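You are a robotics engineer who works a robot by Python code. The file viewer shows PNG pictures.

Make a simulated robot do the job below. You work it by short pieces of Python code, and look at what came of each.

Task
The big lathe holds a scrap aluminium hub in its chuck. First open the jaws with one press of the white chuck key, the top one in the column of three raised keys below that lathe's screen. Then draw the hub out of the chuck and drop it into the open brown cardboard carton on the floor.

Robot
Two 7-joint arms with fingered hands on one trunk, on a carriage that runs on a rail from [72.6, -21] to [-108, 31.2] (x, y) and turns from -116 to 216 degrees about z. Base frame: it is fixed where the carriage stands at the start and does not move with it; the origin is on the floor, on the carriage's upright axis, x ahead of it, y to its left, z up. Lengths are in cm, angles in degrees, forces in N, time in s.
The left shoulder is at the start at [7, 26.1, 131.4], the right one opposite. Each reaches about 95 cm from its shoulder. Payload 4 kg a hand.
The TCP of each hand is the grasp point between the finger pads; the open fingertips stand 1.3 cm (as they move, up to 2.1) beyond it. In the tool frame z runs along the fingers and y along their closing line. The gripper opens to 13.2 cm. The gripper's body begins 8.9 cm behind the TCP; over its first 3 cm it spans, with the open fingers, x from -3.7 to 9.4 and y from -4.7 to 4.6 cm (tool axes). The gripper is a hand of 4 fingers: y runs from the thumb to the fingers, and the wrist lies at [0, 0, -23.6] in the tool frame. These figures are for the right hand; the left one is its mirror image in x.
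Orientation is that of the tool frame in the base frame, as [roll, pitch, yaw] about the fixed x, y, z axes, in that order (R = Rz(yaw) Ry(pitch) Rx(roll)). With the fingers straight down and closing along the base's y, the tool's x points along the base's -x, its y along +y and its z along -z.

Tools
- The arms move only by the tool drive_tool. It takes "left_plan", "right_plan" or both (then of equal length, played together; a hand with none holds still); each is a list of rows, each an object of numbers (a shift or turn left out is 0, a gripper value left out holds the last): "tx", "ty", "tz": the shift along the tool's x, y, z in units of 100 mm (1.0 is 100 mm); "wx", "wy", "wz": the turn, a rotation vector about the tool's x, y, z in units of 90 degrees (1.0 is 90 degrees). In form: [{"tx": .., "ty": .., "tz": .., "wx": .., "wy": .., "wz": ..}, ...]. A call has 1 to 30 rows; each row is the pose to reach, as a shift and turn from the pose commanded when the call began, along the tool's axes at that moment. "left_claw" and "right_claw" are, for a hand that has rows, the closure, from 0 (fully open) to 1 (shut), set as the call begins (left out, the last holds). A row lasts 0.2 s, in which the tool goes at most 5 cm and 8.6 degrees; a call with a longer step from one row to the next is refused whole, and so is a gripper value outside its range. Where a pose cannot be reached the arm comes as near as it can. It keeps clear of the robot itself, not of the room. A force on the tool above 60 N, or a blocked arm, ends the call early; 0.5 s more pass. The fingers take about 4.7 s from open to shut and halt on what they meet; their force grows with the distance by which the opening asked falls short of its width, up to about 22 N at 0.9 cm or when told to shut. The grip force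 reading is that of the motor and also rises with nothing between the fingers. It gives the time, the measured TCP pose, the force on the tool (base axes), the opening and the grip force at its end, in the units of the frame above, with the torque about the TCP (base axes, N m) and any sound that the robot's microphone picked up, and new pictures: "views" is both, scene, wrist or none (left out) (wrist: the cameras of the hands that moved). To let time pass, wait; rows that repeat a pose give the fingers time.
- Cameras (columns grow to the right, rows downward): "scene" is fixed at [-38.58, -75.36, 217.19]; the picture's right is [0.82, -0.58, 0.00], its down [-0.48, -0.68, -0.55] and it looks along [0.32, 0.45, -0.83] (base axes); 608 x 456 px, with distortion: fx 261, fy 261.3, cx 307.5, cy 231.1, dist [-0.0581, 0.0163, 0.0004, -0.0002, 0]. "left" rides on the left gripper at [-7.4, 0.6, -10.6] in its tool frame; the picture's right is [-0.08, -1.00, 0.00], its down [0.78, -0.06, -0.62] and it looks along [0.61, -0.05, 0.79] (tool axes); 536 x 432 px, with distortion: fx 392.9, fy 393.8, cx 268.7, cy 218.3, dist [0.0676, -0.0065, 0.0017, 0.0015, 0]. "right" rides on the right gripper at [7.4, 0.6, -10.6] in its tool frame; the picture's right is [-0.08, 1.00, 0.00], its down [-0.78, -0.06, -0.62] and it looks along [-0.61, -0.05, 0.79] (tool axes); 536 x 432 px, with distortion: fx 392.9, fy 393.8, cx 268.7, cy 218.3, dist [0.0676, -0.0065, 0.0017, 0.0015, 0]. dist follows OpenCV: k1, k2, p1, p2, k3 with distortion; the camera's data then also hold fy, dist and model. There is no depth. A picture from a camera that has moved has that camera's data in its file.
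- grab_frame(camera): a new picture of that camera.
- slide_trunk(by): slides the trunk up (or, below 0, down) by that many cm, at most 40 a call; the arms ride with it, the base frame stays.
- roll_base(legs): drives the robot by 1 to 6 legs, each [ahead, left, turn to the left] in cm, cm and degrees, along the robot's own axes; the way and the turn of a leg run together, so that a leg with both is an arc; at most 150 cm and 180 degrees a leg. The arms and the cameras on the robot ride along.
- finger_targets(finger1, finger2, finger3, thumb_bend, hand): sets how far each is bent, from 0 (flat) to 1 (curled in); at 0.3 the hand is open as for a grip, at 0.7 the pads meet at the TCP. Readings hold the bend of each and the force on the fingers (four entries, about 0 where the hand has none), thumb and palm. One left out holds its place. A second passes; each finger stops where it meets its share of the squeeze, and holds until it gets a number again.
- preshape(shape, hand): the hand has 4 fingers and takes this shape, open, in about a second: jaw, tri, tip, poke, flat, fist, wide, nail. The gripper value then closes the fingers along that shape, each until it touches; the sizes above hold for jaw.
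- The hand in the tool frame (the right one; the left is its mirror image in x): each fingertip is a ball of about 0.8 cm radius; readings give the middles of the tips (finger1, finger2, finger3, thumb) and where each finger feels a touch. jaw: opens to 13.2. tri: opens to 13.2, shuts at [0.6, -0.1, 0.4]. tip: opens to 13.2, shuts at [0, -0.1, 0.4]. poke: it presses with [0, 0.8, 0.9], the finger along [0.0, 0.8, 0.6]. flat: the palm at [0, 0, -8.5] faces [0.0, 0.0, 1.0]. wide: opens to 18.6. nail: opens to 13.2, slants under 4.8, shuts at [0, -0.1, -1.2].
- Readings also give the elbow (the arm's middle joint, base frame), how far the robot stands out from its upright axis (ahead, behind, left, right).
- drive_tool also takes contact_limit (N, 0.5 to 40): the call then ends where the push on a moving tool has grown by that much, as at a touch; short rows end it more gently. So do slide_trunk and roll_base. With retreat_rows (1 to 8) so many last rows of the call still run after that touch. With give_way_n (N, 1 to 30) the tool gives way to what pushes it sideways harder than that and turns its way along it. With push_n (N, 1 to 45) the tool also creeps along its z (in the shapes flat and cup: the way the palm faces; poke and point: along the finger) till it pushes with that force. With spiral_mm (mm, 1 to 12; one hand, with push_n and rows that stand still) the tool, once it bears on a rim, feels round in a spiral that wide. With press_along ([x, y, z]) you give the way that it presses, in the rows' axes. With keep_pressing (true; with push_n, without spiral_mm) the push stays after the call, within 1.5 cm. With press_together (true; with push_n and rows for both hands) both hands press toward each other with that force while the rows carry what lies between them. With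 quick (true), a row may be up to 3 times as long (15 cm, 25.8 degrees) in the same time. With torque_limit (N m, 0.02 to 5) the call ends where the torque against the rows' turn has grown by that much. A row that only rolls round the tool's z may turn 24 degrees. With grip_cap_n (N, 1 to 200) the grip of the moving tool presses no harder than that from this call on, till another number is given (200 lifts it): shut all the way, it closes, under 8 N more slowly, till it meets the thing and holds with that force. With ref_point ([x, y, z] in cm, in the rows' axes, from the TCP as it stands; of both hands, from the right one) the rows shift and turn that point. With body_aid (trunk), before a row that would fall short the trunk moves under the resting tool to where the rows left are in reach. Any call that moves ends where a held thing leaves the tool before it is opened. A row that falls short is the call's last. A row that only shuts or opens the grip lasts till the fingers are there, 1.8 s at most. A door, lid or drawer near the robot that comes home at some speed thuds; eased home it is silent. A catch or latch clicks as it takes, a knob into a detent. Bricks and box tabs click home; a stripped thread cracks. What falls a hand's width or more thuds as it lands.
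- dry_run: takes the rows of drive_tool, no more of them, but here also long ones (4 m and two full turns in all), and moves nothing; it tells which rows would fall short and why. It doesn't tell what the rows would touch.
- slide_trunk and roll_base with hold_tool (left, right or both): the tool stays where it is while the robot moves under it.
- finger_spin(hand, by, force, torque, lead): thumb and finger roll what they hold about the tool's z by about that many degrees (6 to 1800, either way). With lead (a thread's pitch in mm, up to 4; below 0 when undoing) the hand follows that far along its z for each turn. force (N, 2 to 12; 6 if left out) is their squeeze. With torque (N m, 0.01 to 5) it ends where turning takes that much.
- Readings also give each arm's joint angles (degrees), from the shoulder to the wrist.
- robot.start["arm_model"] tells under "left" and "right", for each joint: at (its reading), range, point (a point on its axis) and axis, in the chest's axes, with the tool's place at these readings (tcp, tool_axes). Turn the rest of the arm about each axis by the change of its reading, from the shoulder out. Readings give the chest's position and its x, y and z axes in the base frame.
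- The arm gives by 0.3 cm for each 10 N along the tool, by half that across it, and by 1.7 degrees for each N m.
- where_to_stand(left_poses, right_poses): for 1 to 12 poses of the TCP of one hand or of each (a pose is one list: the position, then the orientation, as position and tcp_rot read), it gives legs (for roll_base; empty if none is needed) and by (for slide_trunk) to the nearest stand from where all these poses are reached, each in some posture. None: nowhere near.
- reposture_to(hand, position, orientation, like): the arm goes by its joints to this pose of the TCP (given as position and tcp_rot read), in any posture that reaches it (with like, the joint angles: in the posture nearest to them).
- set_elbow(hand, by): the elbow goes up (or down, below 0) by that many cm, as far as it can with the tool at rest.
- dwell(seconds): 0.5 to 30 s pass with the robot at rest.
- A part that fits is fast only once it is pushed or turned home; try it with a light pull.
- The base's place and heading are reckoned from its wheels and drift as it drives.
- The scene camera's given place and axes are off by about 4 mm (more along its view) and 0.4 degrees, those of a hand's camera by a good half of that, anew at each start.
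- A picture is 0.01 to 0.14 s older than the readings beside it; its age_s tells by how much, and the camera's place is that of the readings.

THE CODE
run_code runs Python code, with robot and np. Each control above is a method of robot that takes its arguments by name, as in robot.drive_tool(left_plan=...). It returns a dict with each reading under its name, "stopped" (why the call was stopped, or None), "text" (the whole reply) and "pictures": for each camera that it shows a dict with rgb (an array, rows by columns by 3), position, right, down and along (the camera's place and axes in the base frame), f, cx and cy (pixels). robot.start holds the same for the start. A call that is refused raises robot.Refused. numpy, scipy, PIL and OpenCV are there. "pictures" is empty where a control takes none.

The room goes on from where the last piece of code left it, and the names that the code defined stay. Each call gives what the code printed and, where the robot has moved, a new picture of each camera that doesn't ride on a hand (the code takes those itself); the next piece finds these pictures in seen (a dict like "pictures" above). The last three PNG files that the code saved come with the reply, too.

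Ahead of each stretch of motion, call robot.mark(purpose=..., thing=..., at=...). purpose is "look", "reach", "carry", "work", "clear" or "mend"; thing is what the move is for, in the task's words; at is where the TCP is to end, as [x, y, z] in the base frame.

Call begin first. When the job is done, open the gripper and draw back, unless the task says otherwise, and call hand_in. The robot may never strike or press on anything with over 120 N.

Request:
begin()

```text
The code runs in /workdir/runs/start0.
clock: 0.0
left_position: [38.32, 55.05, 98.83]
left_tcp_rot: [180.0, 0.0, 179.9]
left_force: [-0.1, -0.2, -0.1]
left_ft_torque: [0.01, -0.01, 0.0]
left_finger_gap: 13.19
left_grasp_force: 0.0
left_shape: jaw
left_bend: [0.3, 0.3, 0.3, 0.3]
left_finger forces: [0.0, 0.0, 0.0, 0.0, 0.0, 0.0]
left_fingertips: [[-2.29, 7.45, 0.5], [-0.01, 7.28, 0.53], [2.29, 7.36, 0.57], [0.04, -7.51, 0.39]]
left_joint angles: [-10.0, 54.3, 18.6, 125.3, 62.9, -113.9, 110.3]
left_elbow: [6.46, 56.76, 110.16]
right_position: [40.9, 1.33, 147.53]
right_tcp_rot: [179.9, 0.0, 179.9]
right_force: [0.1, -0.1, -0.1]
right_ft_torque: [0.03, -0.02, -0.01]
right_finger_gap: 13.19
right_grasp_force: 0.1
right_shape: jaw
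right_bend: [0.3, 0.3, 0.3, 0.3]
right_finger forces: [0.0, 0.1, 0.0, 0.1, 0.0, 0.0]
right_fingertips: [[2.31, 7.4, 0.48], [0.08, 7.36, 0.46], [-2.28, 7.4, 0.5], [-0.02, -7.53, 0.4]]
right_joint angles: [127.6, 8.3, -66.0, 87.7, 130.4, -115.2, 7.2]
right_elbow: [35.67, -28.97, 155.46]
trunk travel left (down, up): [-79.1, 14.9]
robot x, y, heading: [0.23, 0.3, -0.1]
stands out: [96.2, 131.5, 65.0, 38.5]
chest position: [-0.0, -0.03, 131.4]
chest axes: [[1.0, 0.0, 0.0], [0.0, 1.0, 0.0], [0.0, 0.0, 1.0]]
at 0 s; pictures: scene
```

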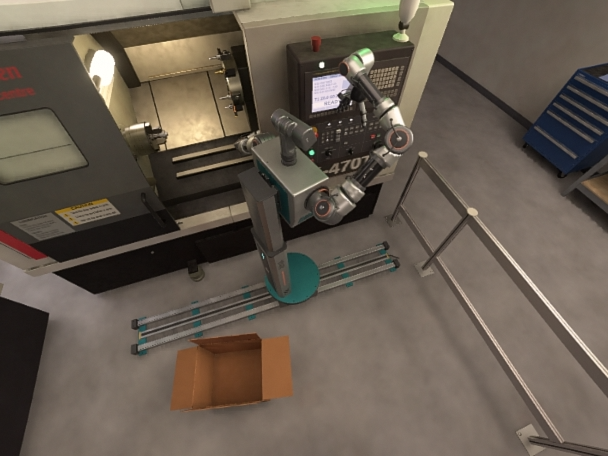

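```python
import cv2, json
from PIL import Image
print(robot.start.keys())
print(robot.start['arm_model'])
pics={}
for c in ['scene','left','right']:
    r=robot.grab_frame(camera=c)
    p=r['pictures'][c]
    pics[c]=p
    print(c,{k:v for k,v in p.items() if k!='rgb'})
def save(p,name,s=2,box=None):
    im=Image.fromarray(np.asarray(p['rgb']).astype(np.uint8))
    if box: im=im.crop(box)
    im=im.resize((int(im.width*s),int(im.height*s)),Image.LANCZOS)
    im.save(name)
save(pics['scene'],'s.png',2.5)
save(pics['left'],'l.png')
save(pics['right'],'r.png')
```

```text
dict_keys(['stopped', 'text', 'clock', 'left_position', 'left_tcp_rot', 'left_force', 'left_ft_torque', 'left_finger_gap', 'left_grasp_force', 'left_shape', 'left_bend', 'left_finger forces', 'left_fingertips', 'left_joint angles', 'left_elbow', 'right_position', 'right_tcp_rot', 'right_force', 'right_ft_torque', 'right_finger_gap', 'right_grasp_force', 'right_shape', 'right_bend', 'right_finger forces', 'right_fingertips', 'right_joint angles', 'right_elbow', 'trunk travel left (down, up)', 'robot x, y, heading', 'stands out', 'chest position', 'chest axes', 'pictures', 'arm_model'])
{'left': {'at': [-10.04, 54.34, 18.59, 125.26, 62.87, -113.87, 110.3], 'range': [[-66.0, 170.0], [-23.0, 147.0], [-147.0, 147.0], [2.0, 144.0], [-164.0, 164.0], [-115.0, 115.0], [-172.0, 172.0]], 'point': [[7.0, 18.79, 0.0], [7.0, 26.1, 0.0], [5.86, 35.18, -6.42], [6.28, 56.96, -21.11], [16.86, 56.02, -18.13], [38.37, 54.96, -9.04], [38.37, 54.96, -14.54]], 'axis': [[0.0, -1.0, 0.0], [0.9847, 0.0, -0.1744], [0.1016, -0.8125, 0.574], [0.1796, -0.5525, -0.8139], [-0.8576, 0.3173, -0.4047], [-0.347, -0.9379, -0.0001], [0.0, -0.0001, 1.0]], 'slides': [False, False, False, False, False, False, False], 'tcp': [38.37, 54.96, -32.67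], 'tool_axes': [[-1.0, 0.0, 0.0], [0.0, 1.0, 0.0001], [0.0, 0.0001, -1.0]]}, 'right': {'at': [127.59, 8.32, -65.97, 87.71, 130.45, -115.16, 7.21], 'range': [[-66.0, 170.0], [-23.0, 147.0], [-147.0, 147.0], [2.0, 144.0], [-164.0, 164.0], [-115.0, 115.0], [-172.0, 172.0]], 'point': [[7.0, -18.8, 0.0], [7.0, -26.11, 0.0], [15.76, -27.72, 6.75], [35.76, -28.67, 23.75], [37.05, -19.75, 30.11], [40.96, 1.21, 39.71], [40.96, 1.22, 34.21]], 'axis': [[0.0, -1.0, 0.0], [0.61, 0.0, -0.7924], [0.7841, -0.1448, 0.6036], [-0.6038, -0.4029, 0.6878], [-0.1121, 0.8972, 0.4272], [0.9923, 0.1237, 0.0005], [0.0002, 0.0022, -1.0]], 'slides': [False, False, False, False, False, False, False], 'tcp': [40.96, 1.26, 16.07], 'tool_axes': [[-1.0, 0.0018, -0.0002], [0.0018, 1.0, 0.0022], [0.0002, 0.0022, -1.0]]}}
scene {'position': array([-38.58, -75.36, 217.19]), 'right': array([ 0.8181, -0.5751,  0.    ]), 'down': array([-0.4802, -0.6831, -0.5502]), 'along': array([ 0.3164,  0.4501, -0.835 ]), 'f': 261.0, 'cx': 307.5, 'cy': 231.1, 'fy': 261.3, 'dist': array([-0.0581,  0.0163,  0.0004, -0.0002,  0.    ]), 'model': 'radial', 'age_s': 0.124}
left {'position': array([ 45.71,  55.62, 109.15]), 'right': array([ 7.810e-02, -9.969e-01,  9.000e-04]), 'down': array([-0.7853, -0.061 ,  0.6162]), 'along': array([-0.6142, -0.0488, -0.7876]), 'f': 392.9, 'cx': 268.7, 'cy': 218.3, 'fy': 393.8, 'dist': array([ 0.0676, -0.0065,  0.0017,  0.0015,  0.    ]), 'model': 'radial', 'age_s': 0.098}
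right {'position': array([ 33.73,   1.92, 157.97]), 'right': array([0.0805, 0.9968, 0.0028]), 'down': array([ 0.7855, -0.0652,  0.6154]), 'along': array([ 0.6136, -0.0473, -0.7882]), 'f': 392.9, 'cx': 268.7, 'cy': 218.3, 'fy': 393.8, 'dist': array([ 0.0676, -0.0065,  0.0017,  0.0015,  0.    ]), 'model': 'radial', 'age_s': 0.099}
at 0 s; pictures: s.png, l.png, r.png
```

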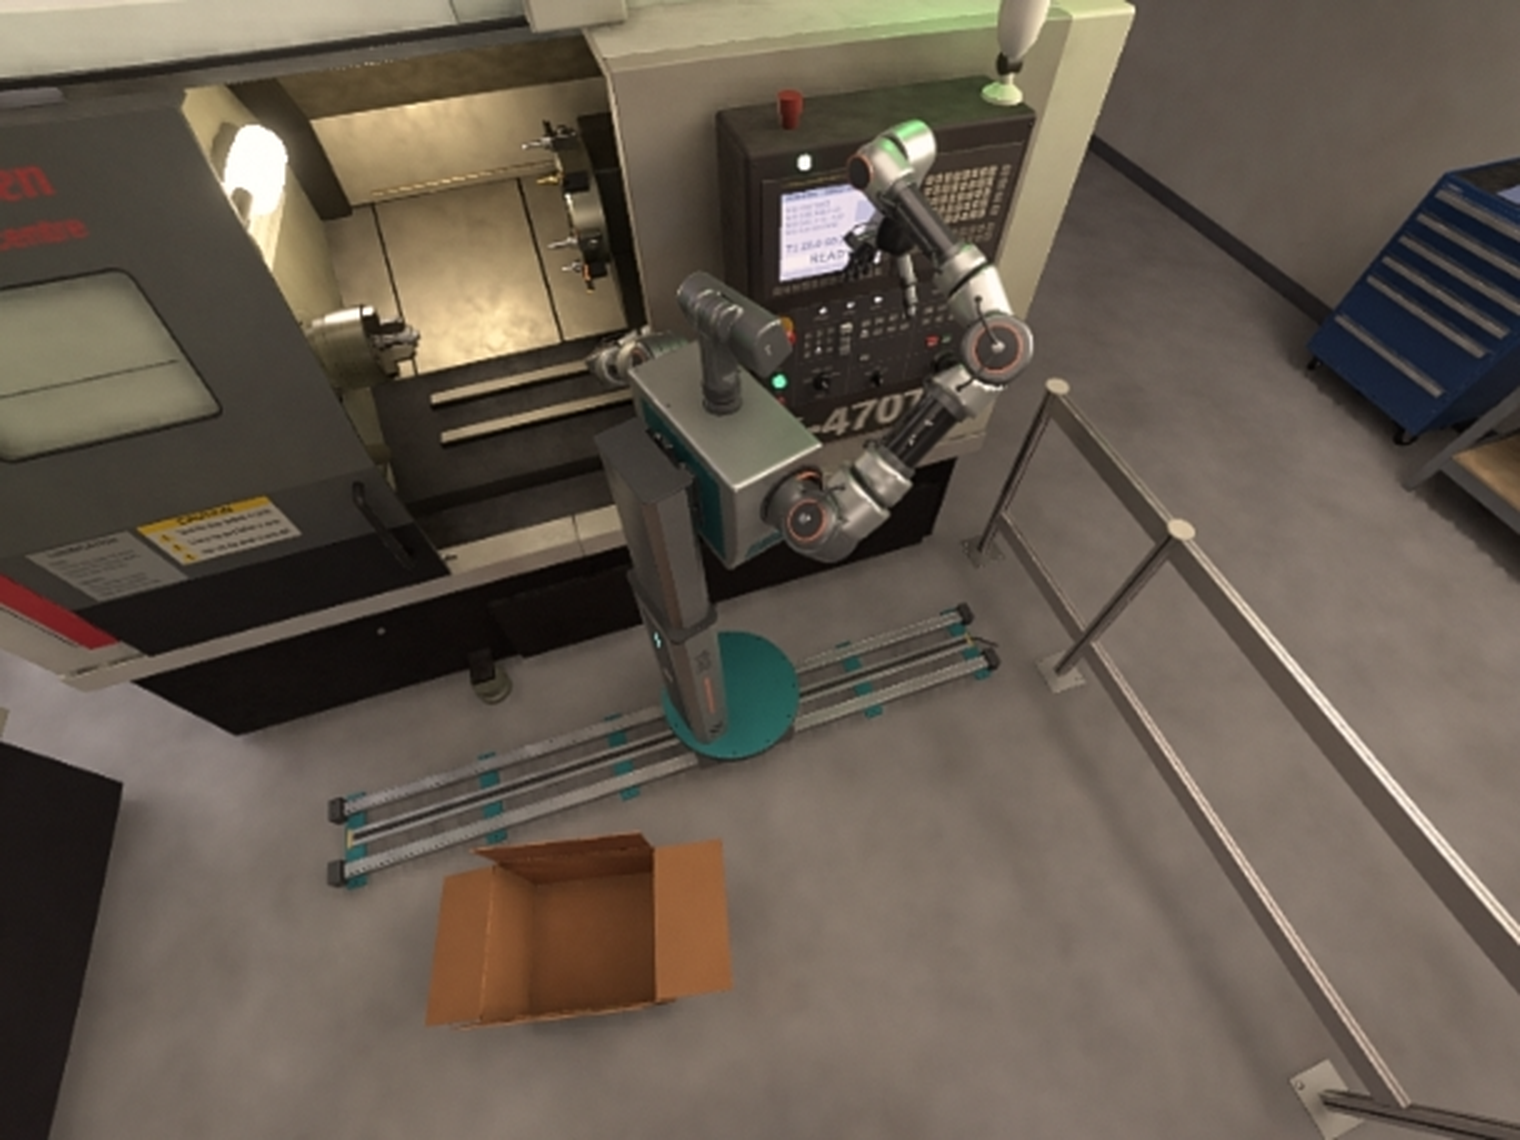

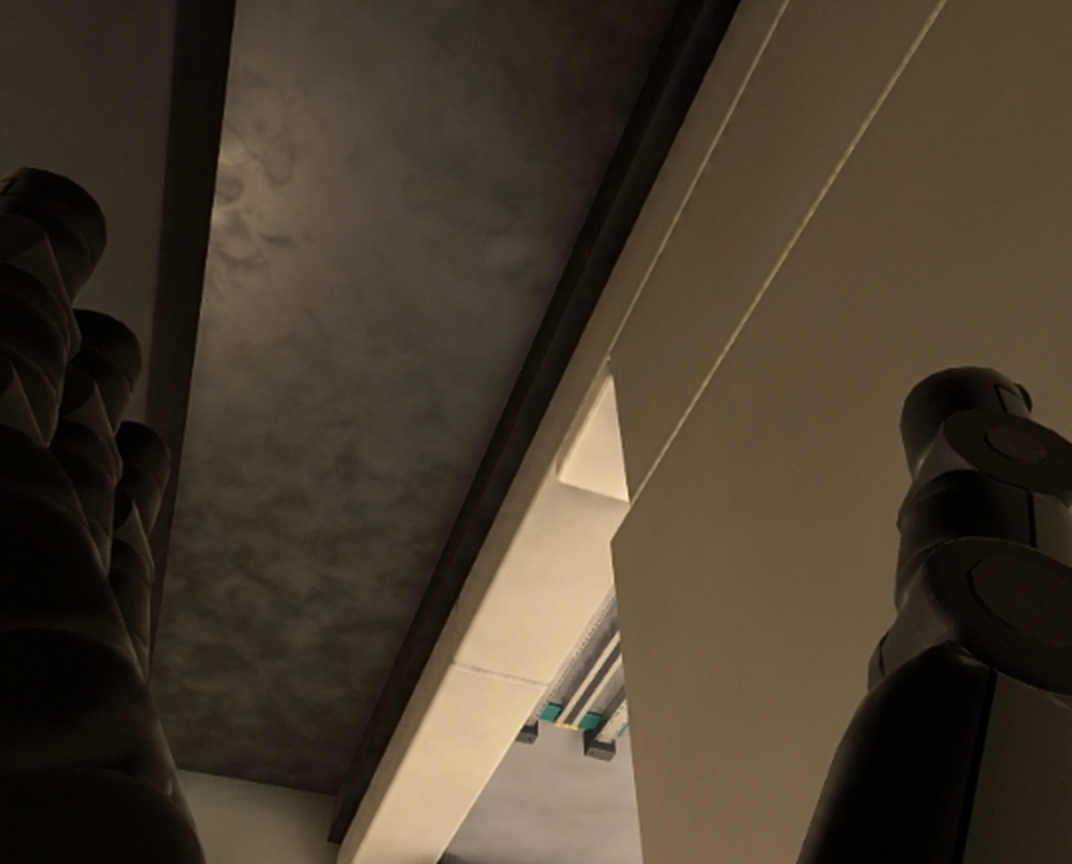

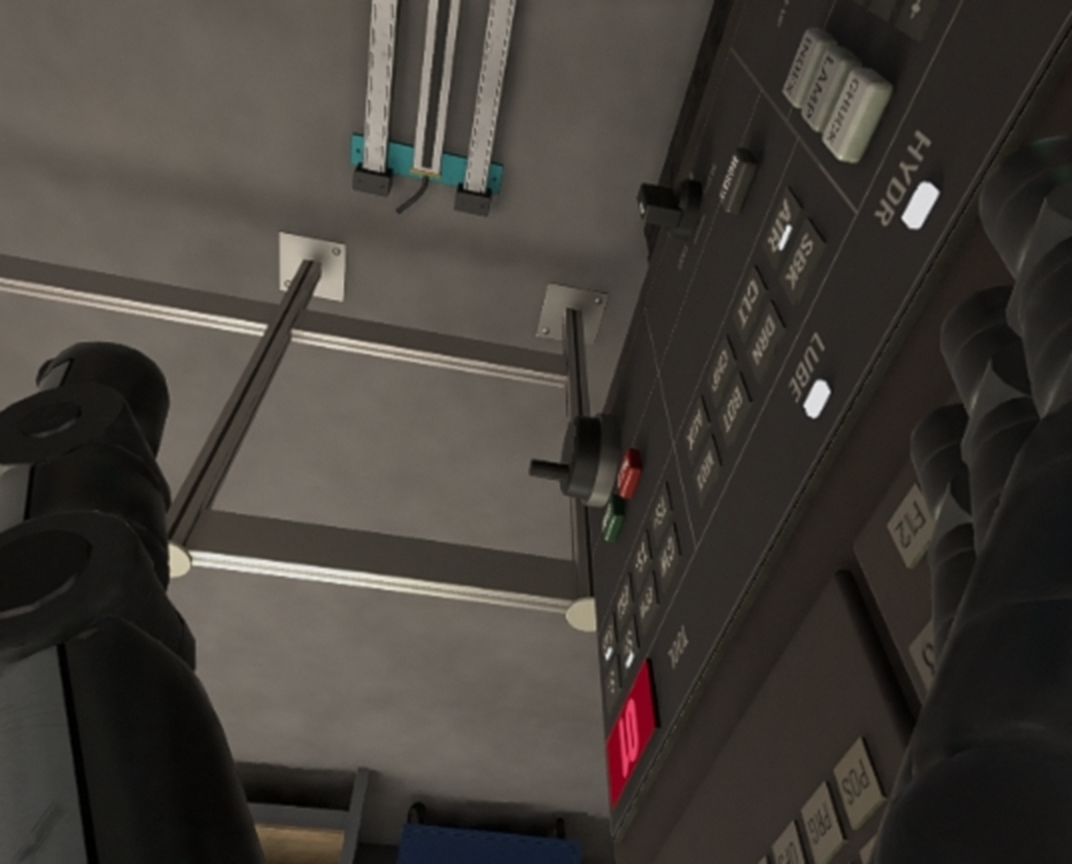

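```python
from scipy.spatial.transform import Rotation as Rot
np.set_printoptions(precision=2,suppress=True,linewidth=160)
def K(p): return np.array([[p['f'],0,p['cx']],[0,p.get('fy',p['f']),p['cy']],[0,0,1.]])
def Rc(p): return np.array([p['right'],p['down'],p['along']],float).T
def ray(p,u,v):
    n=cv2.undistortPoints(np.array([[[u,v]]],float),K(p),np.array(p['dist'],float))[0,0]
    d=Rc(p)@np.array([n[0],n[1],1.]); return np.array(p['position'],float),d/np.linalg.norm(d)
def proj(p,X):
    X=np.atleast_2d(np.array(X,float)); Xc=(X-np.array(p['position']))@np.linalg.inv(Rc(p)).T
    uv,_=cv2.projectPoints(Xc,np.zeros(3),np.zeros(3),K(p),np.array(p['dist'],float)); return uv[:,0,:]
def tri(rs):
    A=np.zeros((3,3));b=np.zeros(3)
    for o,d in rs:
        M=np.eye(3)-np.outer(d,d);A+=M;b+=M@o
    X=np.linalg.solve(A,b)
    return X,[round(float(np.linalg.norm(np.cross(X-o,d))),2) for o,d in rs]
def onplane(r,n,c):
    o,d=r;n=np.array(n,float);return o+d*(c-n@o)/(n@d)
ang=np.arctan2(-21-31.2,72.6+108);print(np.degrees(ang))
U=np.array([np.cos(ang),np.sin(ang),0]);V=np.array([-np.sin(ang),np.cos(ang),0]);Z=np.array([0,0,1.])
L=np.array([U,V,Z]) # base->lathe
def toL(X): return L@np.array(X,float)
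def toB(x): return L.T@np.array(x,float)
def avg(c,n=8):
    ps=[robot.grab_frame(camera=c)['pictures'][c] for i in range(n)]
    p=dict(ps[-1]);p['rgb']=np.mean([np.asarray(q['rgb'],float) for q in ps],0).round().astype(np.uint8);return p
from PIL import ImageDraw
def zoom(p,name,box,s,gain=1.0,step=10,gamma=1.0,pts=None):
    a=np.asarray(p['rgb']).astype(float)/255
    a=np.clip((a*gain)**gamma,0,1)*255
    im=Image.fromarray(a.astype(np.uint8)).crop(box)
    im=im.resize((int(im.width*s),int(im.height*s)),Image.BICUBIC)
    d=ImageDraw.Draw(im)
    for x in range((box[0]//step+1)*step,box[2],step):
        X=(x-box[0]+.5)*s; d.line([X,0,X,8],fill=(0,255,255)); d.text((X+2,8),str(x),fill=(0,255,255))
    for y in range((box[1]//step+1)*step,box[3],step):
        Y=(y-box[1]+.5)*s; d.line([0,Y,8,Y],fill=(0,255,255)); d.text((10,Y-5),str(y),fill=(0,255,255))
    if pts is not None:
        for x,y in pts:
            X=(x-box[0]+.5)*s;Y=(y-box[1]+.5)*s; d.ellipse([X-1.5,Y-1.5,X+1.5,Y+1.5],fill=(255,0,0))
    im.save(name)
S0=avg('scene');R0=avg('right');L0=avg('left')
zoom(S0,'a.png',(290,90,400,180),10,gamma=0.7)
zoom(S0,'b.png',(105,100,195,175),12,gamma=0.8)
zoom(R0,'c.png',(290,0,500,270),4,gamma=0.8,step=20)
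```

```text
-16.121226325097798
at 0 s; pictures: a.png, b.png, c.png
```

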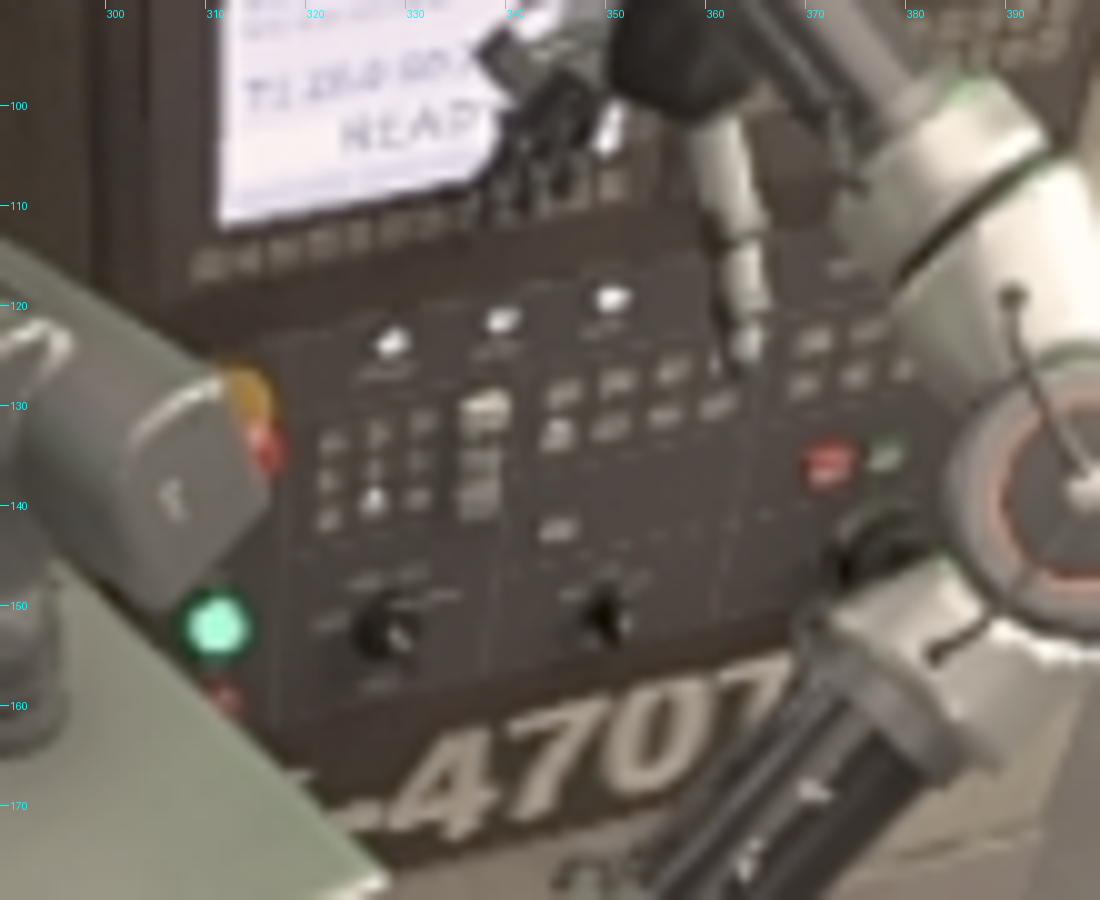

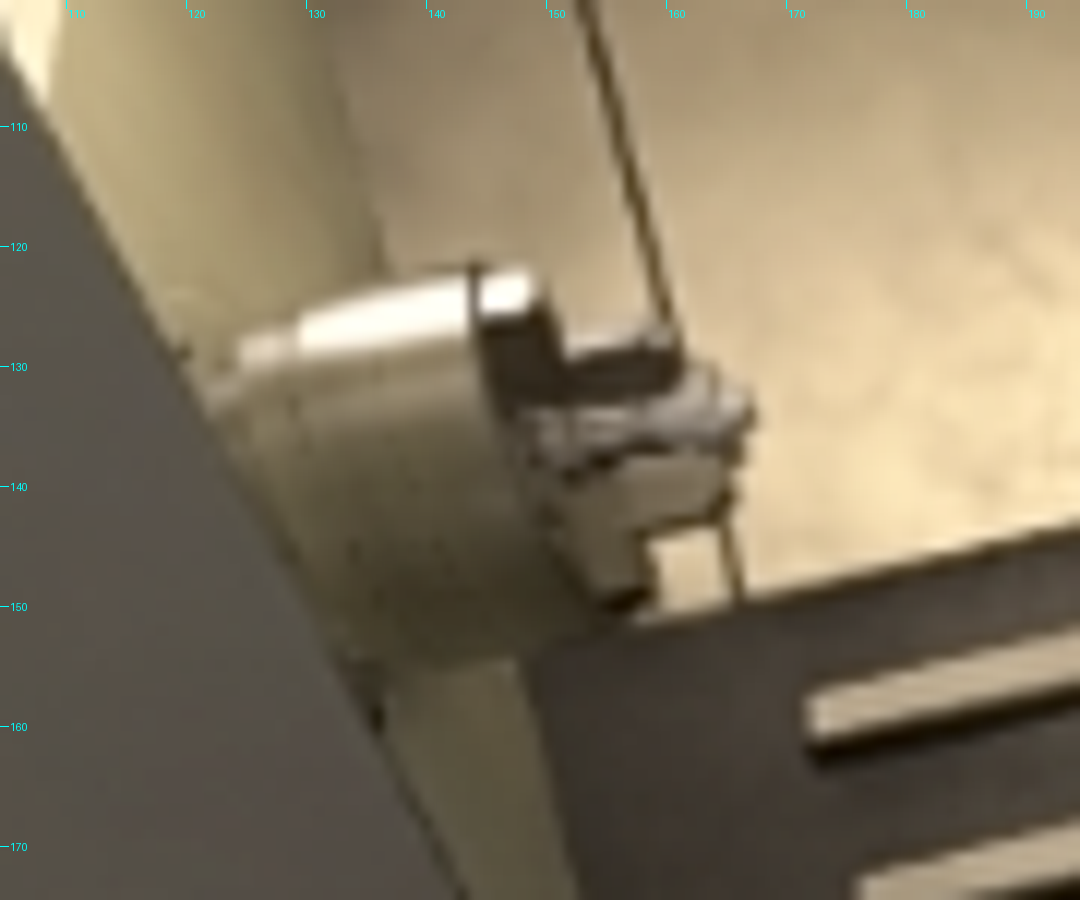

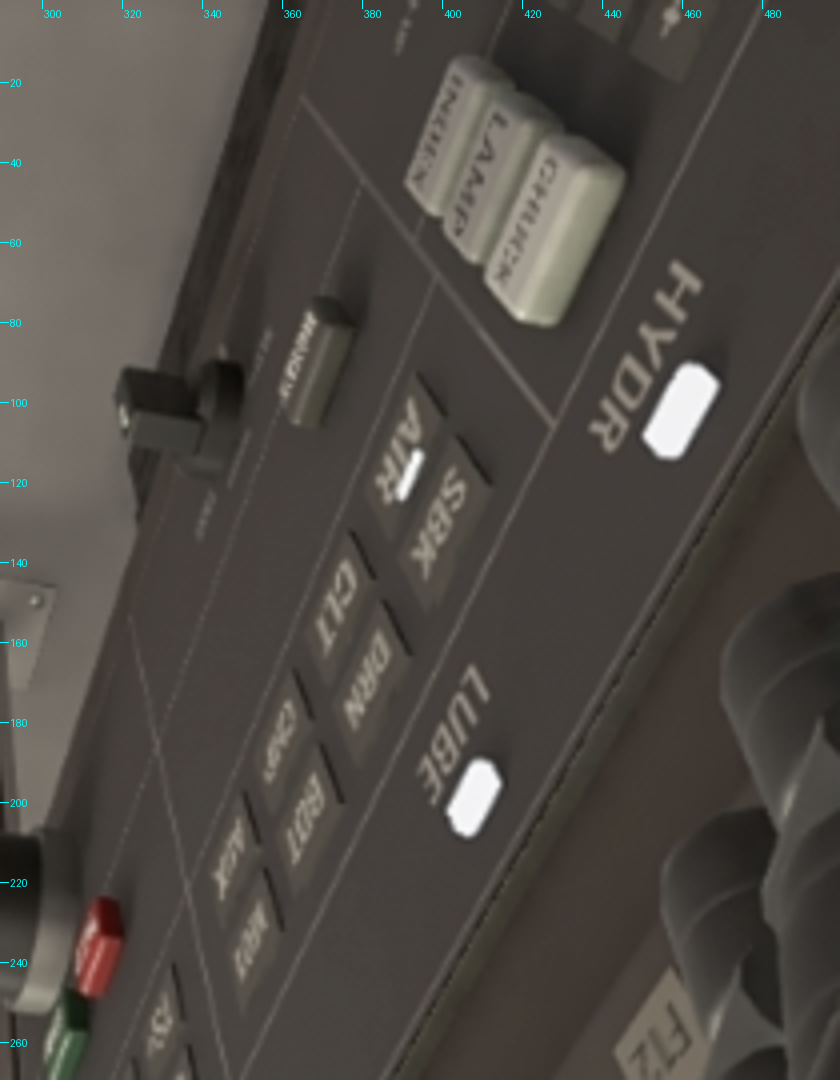

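```python
pairs={'hydr':((339.6,121.4),(459.5,102)),'lube':((350.6,119.2),(407.7,198.8)),'chuck':((338,131),(421,54.5)),'lamp':((337.6,135.6),(409.5,42)),'index':((337.2,139.8),(399.5,32)),
'red':((372.3,136.2),(312.5,236.5)),'green':((377.8,135),(304.5,259)),'airled':((345.5,132.2),(391.7,118)),'reset':((345.1,142.5),(365,89)),'knob':((350.5,152.5),(322,101))}
P={}
for k,(a,b) in pairs.items():
    X,e=tri([ray(S0,*a),ray(R0,*b)]);P[k]=X;print(k,X,toL(X),e)
for n in ['left_position','right_position','left_elbow','right_elbow']: print(n,toL(robot.start[n]))
print('cam',toL(S0['position']))
# floor points
for n,uv in {'base front L':(238/2.5,735/2.5),'base front R':(930/2.5,540/2.5),'rail end':(335/2.5,840/2.5),'box fl1':(535/2.5,885/2.5),'box fl2':(653/2.5,875/2.5),'box fl3':(530/2.5,1010/2.5)}.items():
    X=onplane(ray(S0,*uv),Z,0);print(n,X,toL(X))
o,d=ray(S0,165,135)
for z in [90,95,100,105,110,115,120]:
    X=onplane((o,d),Z,z);print(z,X,toL(X))
zoom(S0,'a.png',(60,0,330,250),4.5,gamma=0.7,step=20)
zoom(S0,'b.png',(150,310,320,430),7,gamma=0.8,step=10)
```

```text
hydr [ 41.49  10.38 139.94] [ 36.98  21.5  139.94] [0.22, 0.22]
lube [ 46.81   8.55 140.21] [ 42.6   21.21 140.21] [0.02, 0.02]
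chuck [ 40.77  10.02 134.88] [ 36.39  20.94 134.88] [0.21, 0.21]
lamp [ 40.92  10.17 131.94] [ 36.48  21.14 131.94] [0.16, 0.16]
index [ 41.01  10.25 129.23] [ 36.55  21.24 129.23] [0.13, 0.13]
red [ 61.31   4.41 126.43] [ 57.67  21.26 126.43] [0.17, 0.17]
green [ 64.65   3.49 126.35] [ 61.14  21.31 126.35] [0.21, 0.21]
airled [ 45.49   9.44 132.62] [ 41.08  21.7  132.62] [0.1, 0.1]
reset [ 45.74   8.89 126.31] [ 41.47  21.24 126.31] [0.12, 0.12]
knob [ 48.77   6.27 119.93] [ 45.11  19.56 119.93] [0.36, 0.36]
left_position [21.53 63.53 98.83]
right_position [ 38.92  12.63 147.53]
left_elbow [ -9.55  56.32 110.16]
right_elbow [ 42.31 -17.93 155.46]
cam [-16.14 -83.11 217.19]
base front L [-148.59   95.45    0.  ] [-169.25   50.44    0.  ]
base front R [109.42  18.5    0.  ] [99.98 48.16  0.  ]
rail end [-129.07   39.43    0.  ] [-134.94    2.04    0.  ]
box fl1 [-80.52  -9.58   0.  ] [-74.69 -31.56   0.  ]
box fl2 [-48.93 -27.75   0.  ] [-39.3  -40.24   0.  ]
box fl3 [-95.78 -39.17   0.  ] [-81.14 -64.23   0.  ]
90 [-30.45 133.08  90.  ] [-66.2  119.39  90.  ]
95 [-30.77 124.88  95.  ] [-64.24 111.43  95.  ]
100 [-31.09 116.69 100.  ] [-62.27 103.47 100.  ]
105 [-31.41 108.49 105.  ] [-60.3   95.51 105.  ]
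110 [-31.73 100.3  110.  ] [-58.33  87.55 110.  ]
115 [-32.05  92.11 115.  ] [-56.36  79.59 115.  ]
120 [-32.37  83.91 120.  ] [-54.4   71.62 120.  ]
at 0 s; pictures: a.png, b.png
```

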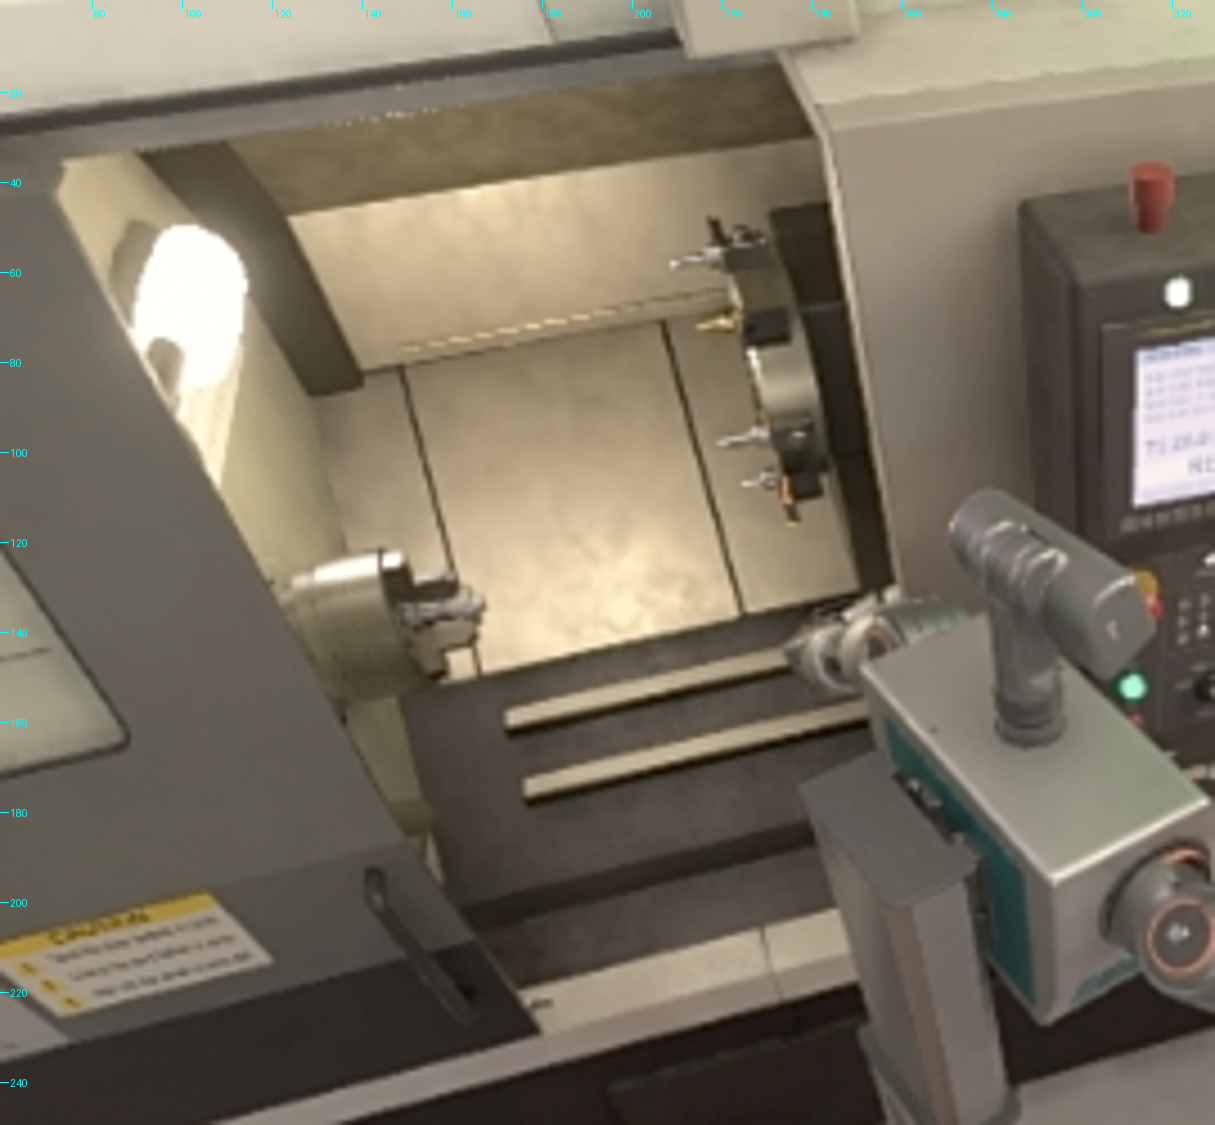

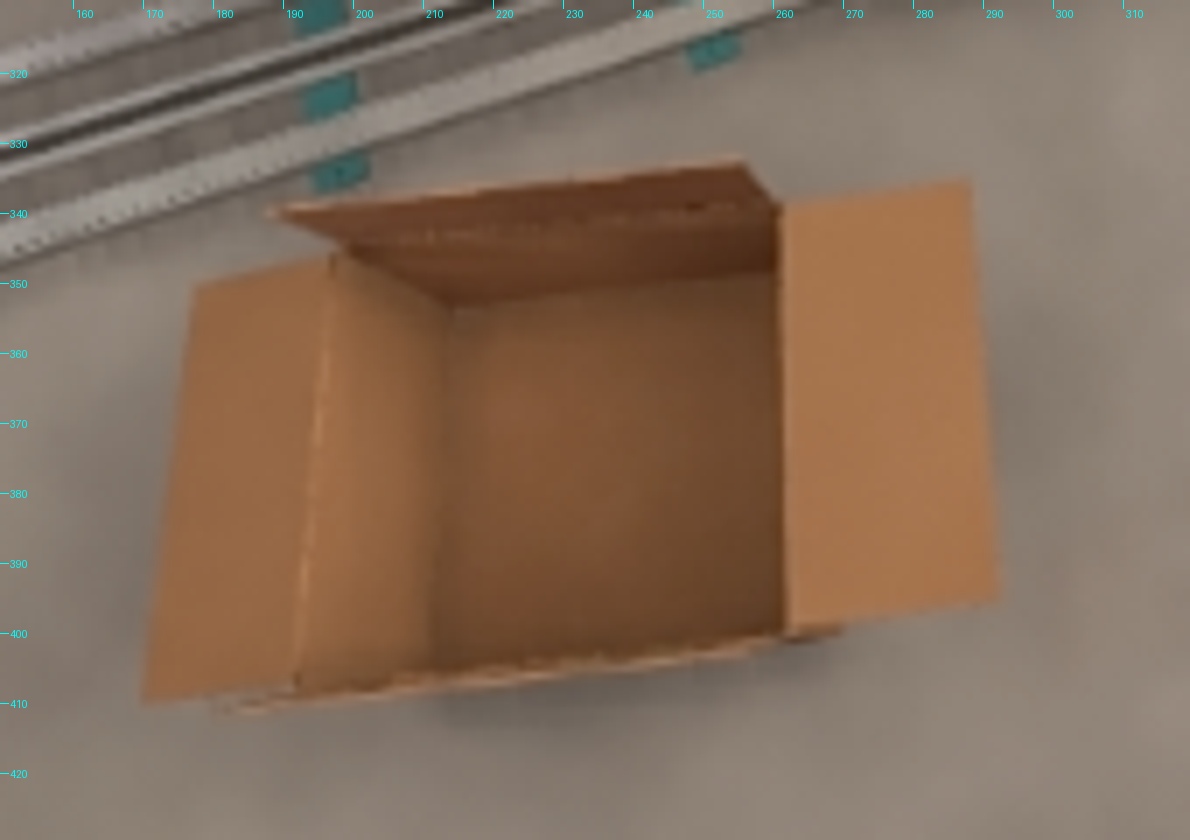

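```python
zoom(L0,'a.png',(140,130,400,432),4,gamma=0.7,step=20)
zoom(S0,'b.png',(120,160,280,290),7,gamma=0.6,step=10)
zoom(S0,'c.png',(200,0,460,230),5,gamma=0.7,step=20)
```

```text
at 0 s; pictures: a.png, b.png, c.png
```

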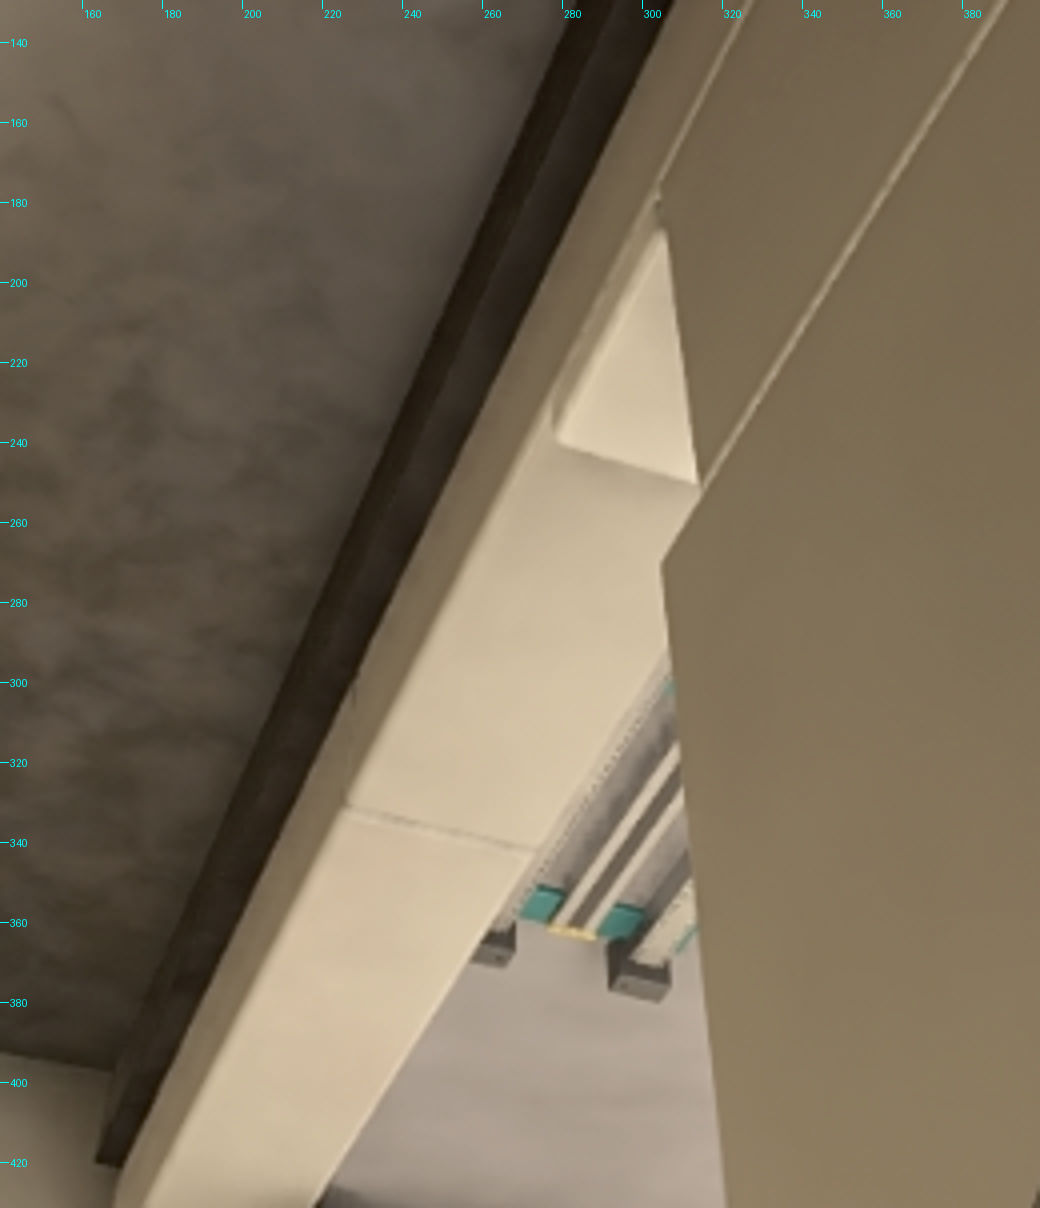

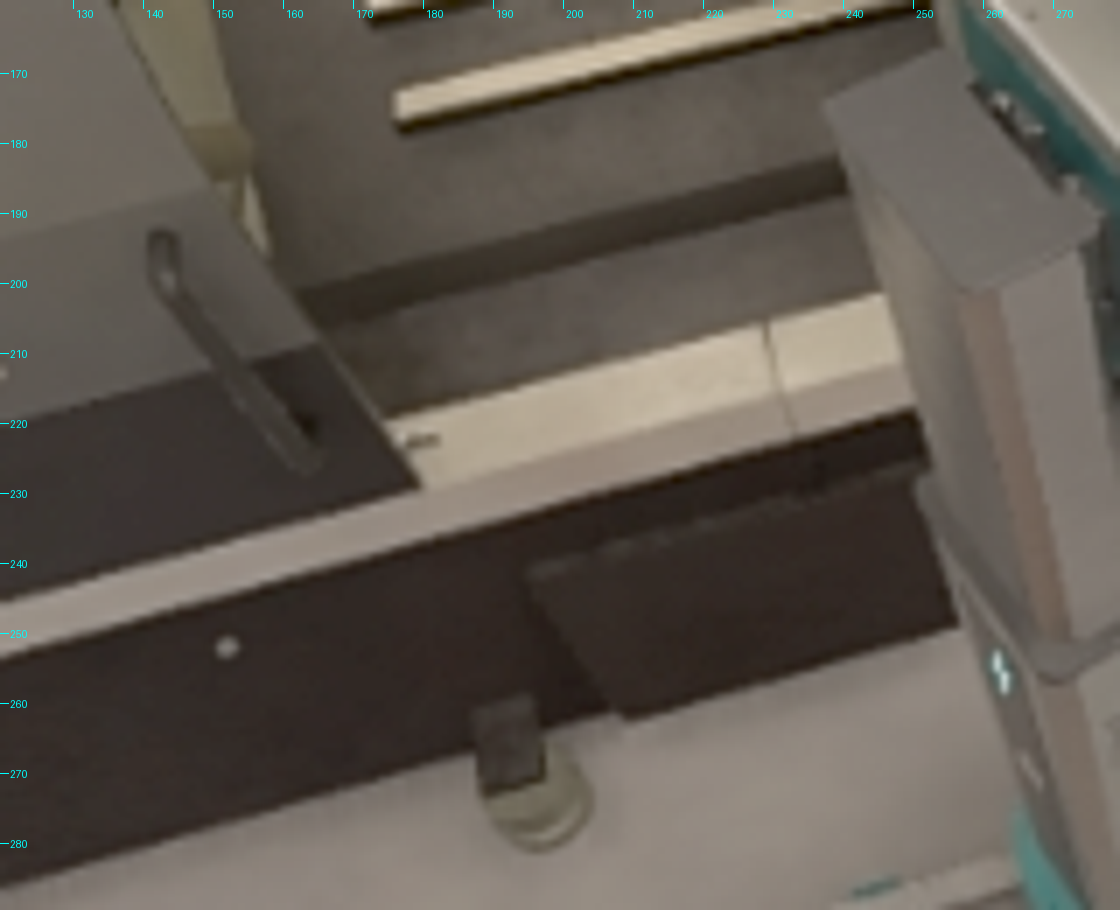

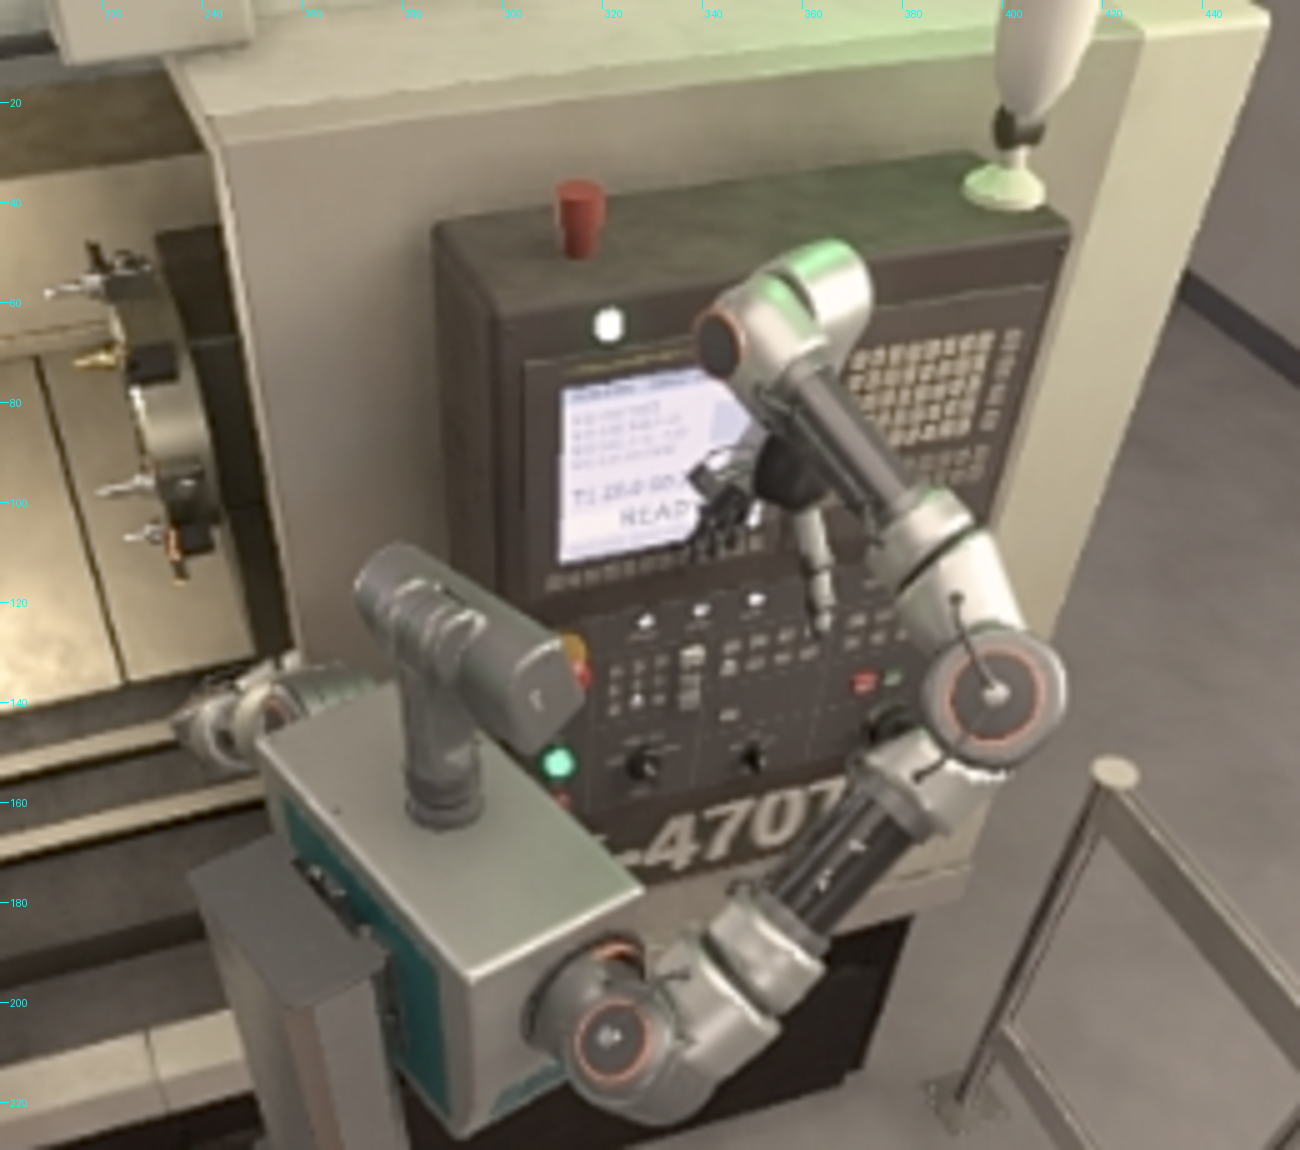

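```python
for k,(a,b) in {'seam in':((229,205.3),(226,330)),'seam out':((231,215.5),(273,342)),'railend':((141,335),(282,362.5))}.items():
    X,e=tri([ray(S0,*a),ray(L0,*b)]);print(k,X,toL(X),e)
    if k=='seam in': zs=X[2];vin=toL(X)[1]
    if k=='seam out': vout=toL(X)[1]
for uv in [(278,240),(314,251)]:
    print('sill corner',toL(onplane(ray(L0,*uv),Z,zs)))
# wall edge from scene + left (vertical line intersect)
def vline(p1,uv1,p2,uv2):
    o1,d1=ray(p1,*uv1);o2,d2=ray(p2,*uv2)
    t=np.linalg.solve(np.array([d1[:2],-d2[:2]]).T,(o2-o1)[:2]);return toL(o1+t[0]*d1),toL(o2+t[1]*d2)
for a in [(243,30),(250,75),(258,128)]:
    for b in [(304,180),(314,250),(305,271),(321,431)]:
        print(a,b,vline(S0,a,L0,b))
for v in [vout,vout-3]:
  print('v',v)
  for n,uv in {'door bottom':(180,229.5),'door mid':(165,208.5),'door bend':(149,186),'door up':(120,130),'door top':(71,42),'wall top':(244,28),'panel top back l':(286,44),'panel top back r':(394,30),'wall top R':(453,3)}.items():
    print(n,toL(onplane(ray(S0,*uv),V,v)))
for n,uv in {'panel TL':(299,63),'panel TR':(413,47),'green':(311,152),'estop':(314,131),'panel B':(340,158)}.items():
    print(n,toL(onplane(ray(S0,*uv),V,21.7)))
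# carton
fl=[onplane(ray(S0,*uv),Z,0.5) for uv in [(213.5,353),(211,404)]];print(fl)
for z in [24,26,28,30,32,34]:
    print(z,[onplane(ray(S0,*uv),Z,z)[:2] for uv in [(197,346),(261,338.5),(262,400),(192,408)]])
```

```text
seam in [-15.66  59.02  64.92] [-31.43  52.35  64.92] [0.51, 0.51]
seam out [-18.66  49.93  64.69] [-31.79  42.79  64.69] [0.27, 0.27]
railend [-123.13   35.83    2.64] [-128.23    0.23    2.64] [0.23, 0.23]
sill corner [-7.26 51.17 64.92]
sill corner [-7.39 45.22 64.92]
(243, 30) (304, 180) (array([  0.45,  49.87, 174.36]), array([ 0.45, 49.87, 58.99]))
(243, 30) (314, 250) (array([  0.44,  49.77, 174.39]), array([ 0.44, 49.77, 74.4 ]))
(243, 30) (305, 271) (array([  0.64,  51.37, 173.87]), array([ 0.64, 51.37, 78.6 ]))
(243, 30) (321, 431) (array([  0.65,  51.46, 173.85]), array([ 0.65, 51.46, 95.19]))
(250, 75) (304, 180) (array([  0.16,  49.7 , 155.62]), array([ 0.16, 49.7 , 58.46]))
(250, 75) (314, 250) (array([  0.14,  49.6 , 155.67]), array([ 0.14, 49.6 , 74.03]))
(250, 75) (305, 271) (array([  0.34,  51.22, 154.92]), array([ 0.34, 51.22, 78.28]))
(250, 75) (321, 431) (array([  0.35,  51.31, 154.88]), array([ 0.35, 51.31, 95.04]))
(258, 128) (304, 180) (array([ -0.49,  49.33, 126.39]), array([-0.49, 49.33, 57.3 ]))
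(258, 128) (314, 250) (array([ -0.5 ,  49.22, 126.47]), array([-0.5 , 49.22, 73.23]))
(258, 128) (305, 271) (array([ -0.31,  50.87, 125.33]), array([-0.31, 50.87, 77.56]))
(258, 128) (321, 431) (array([ -0.3 ,  50.96, 125.27]), array([-0.3 , 50.96, 94.71]))
v 42.78847325325848
door bottom [-68.85  42.79  64.64]
door mid [-68.76  42.79  88.65]
door bend [-68.71  42.79 109.35]
door up [-64.56  42.79 145.41]
door top [-61.47  42.79 180.71]
wall top [  0.1   42.79 177.27]
panel top back l [ 17.2   42.79 169.28]
panel top back r [ 71.24  42.79 169.2 ]
wall top R [101.13  42.79 177.65]
v 39.78847325325848
door bottom [-67.59  39.79  68.27]
door mid [-67.51  39.79  91.72]
door bend [-67.46  39.79 111.92]
door up [-63.41  39.79 147.12]
door top [-60.39  39.79 181.58]
wall top [ -0.28  39.79 178.23]
panel top back l [ 16.41  39.79 170.42]
panel top back r [ 69.15  39.79 170.35]
wall top R [ 98.33  39.79 178.6 ]
panel TL [ 16.41  21.7  170.05]
panel TR [ 68.23  21.7  169.84]
green [ 21.9   21.7  124.68]
estop [ 23.33  21.7  137.37]
panel B [ 39.7   21.7  115.59]
[array([-80.44,  -8.85,   0.5 ]), array([-96.24, -38.86,   0.5 ])]
24 [array([-83.6 ,  -5.32]), array([-44.1 , -26.34]), array([-62.29, -59.11]), array([-100.85,  -38.07])]
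26 [array([-83.14,  -6.05]), array([-44.05, -26.85]), array([-62.04, -59.28]), array([-100.2 ,  -38.46])]
28 [array([-82.67,  -6.77]), array([-43.99, -27.35]), array([-61.8 , -59.45]), array([-99.56, -38.84])]
30 [array([-82.2,  -7.5]), array([-43.93, -27.86]), array([-61.55, -59.62]), array([-98.91, -39.23])]
32 [array([-81.74,  -8.22]), array([-43.87, -28.37]), array([-61.31, -59.79]), array([-98.27, -39.61])]
34 [array([-81.27,  -8.95]), array([-43.82, -28.88]), array([-61.06, -59.95]), array([-97.62, -40.  ])]
at 0 s; pictures: none, as the robot has not moved
```

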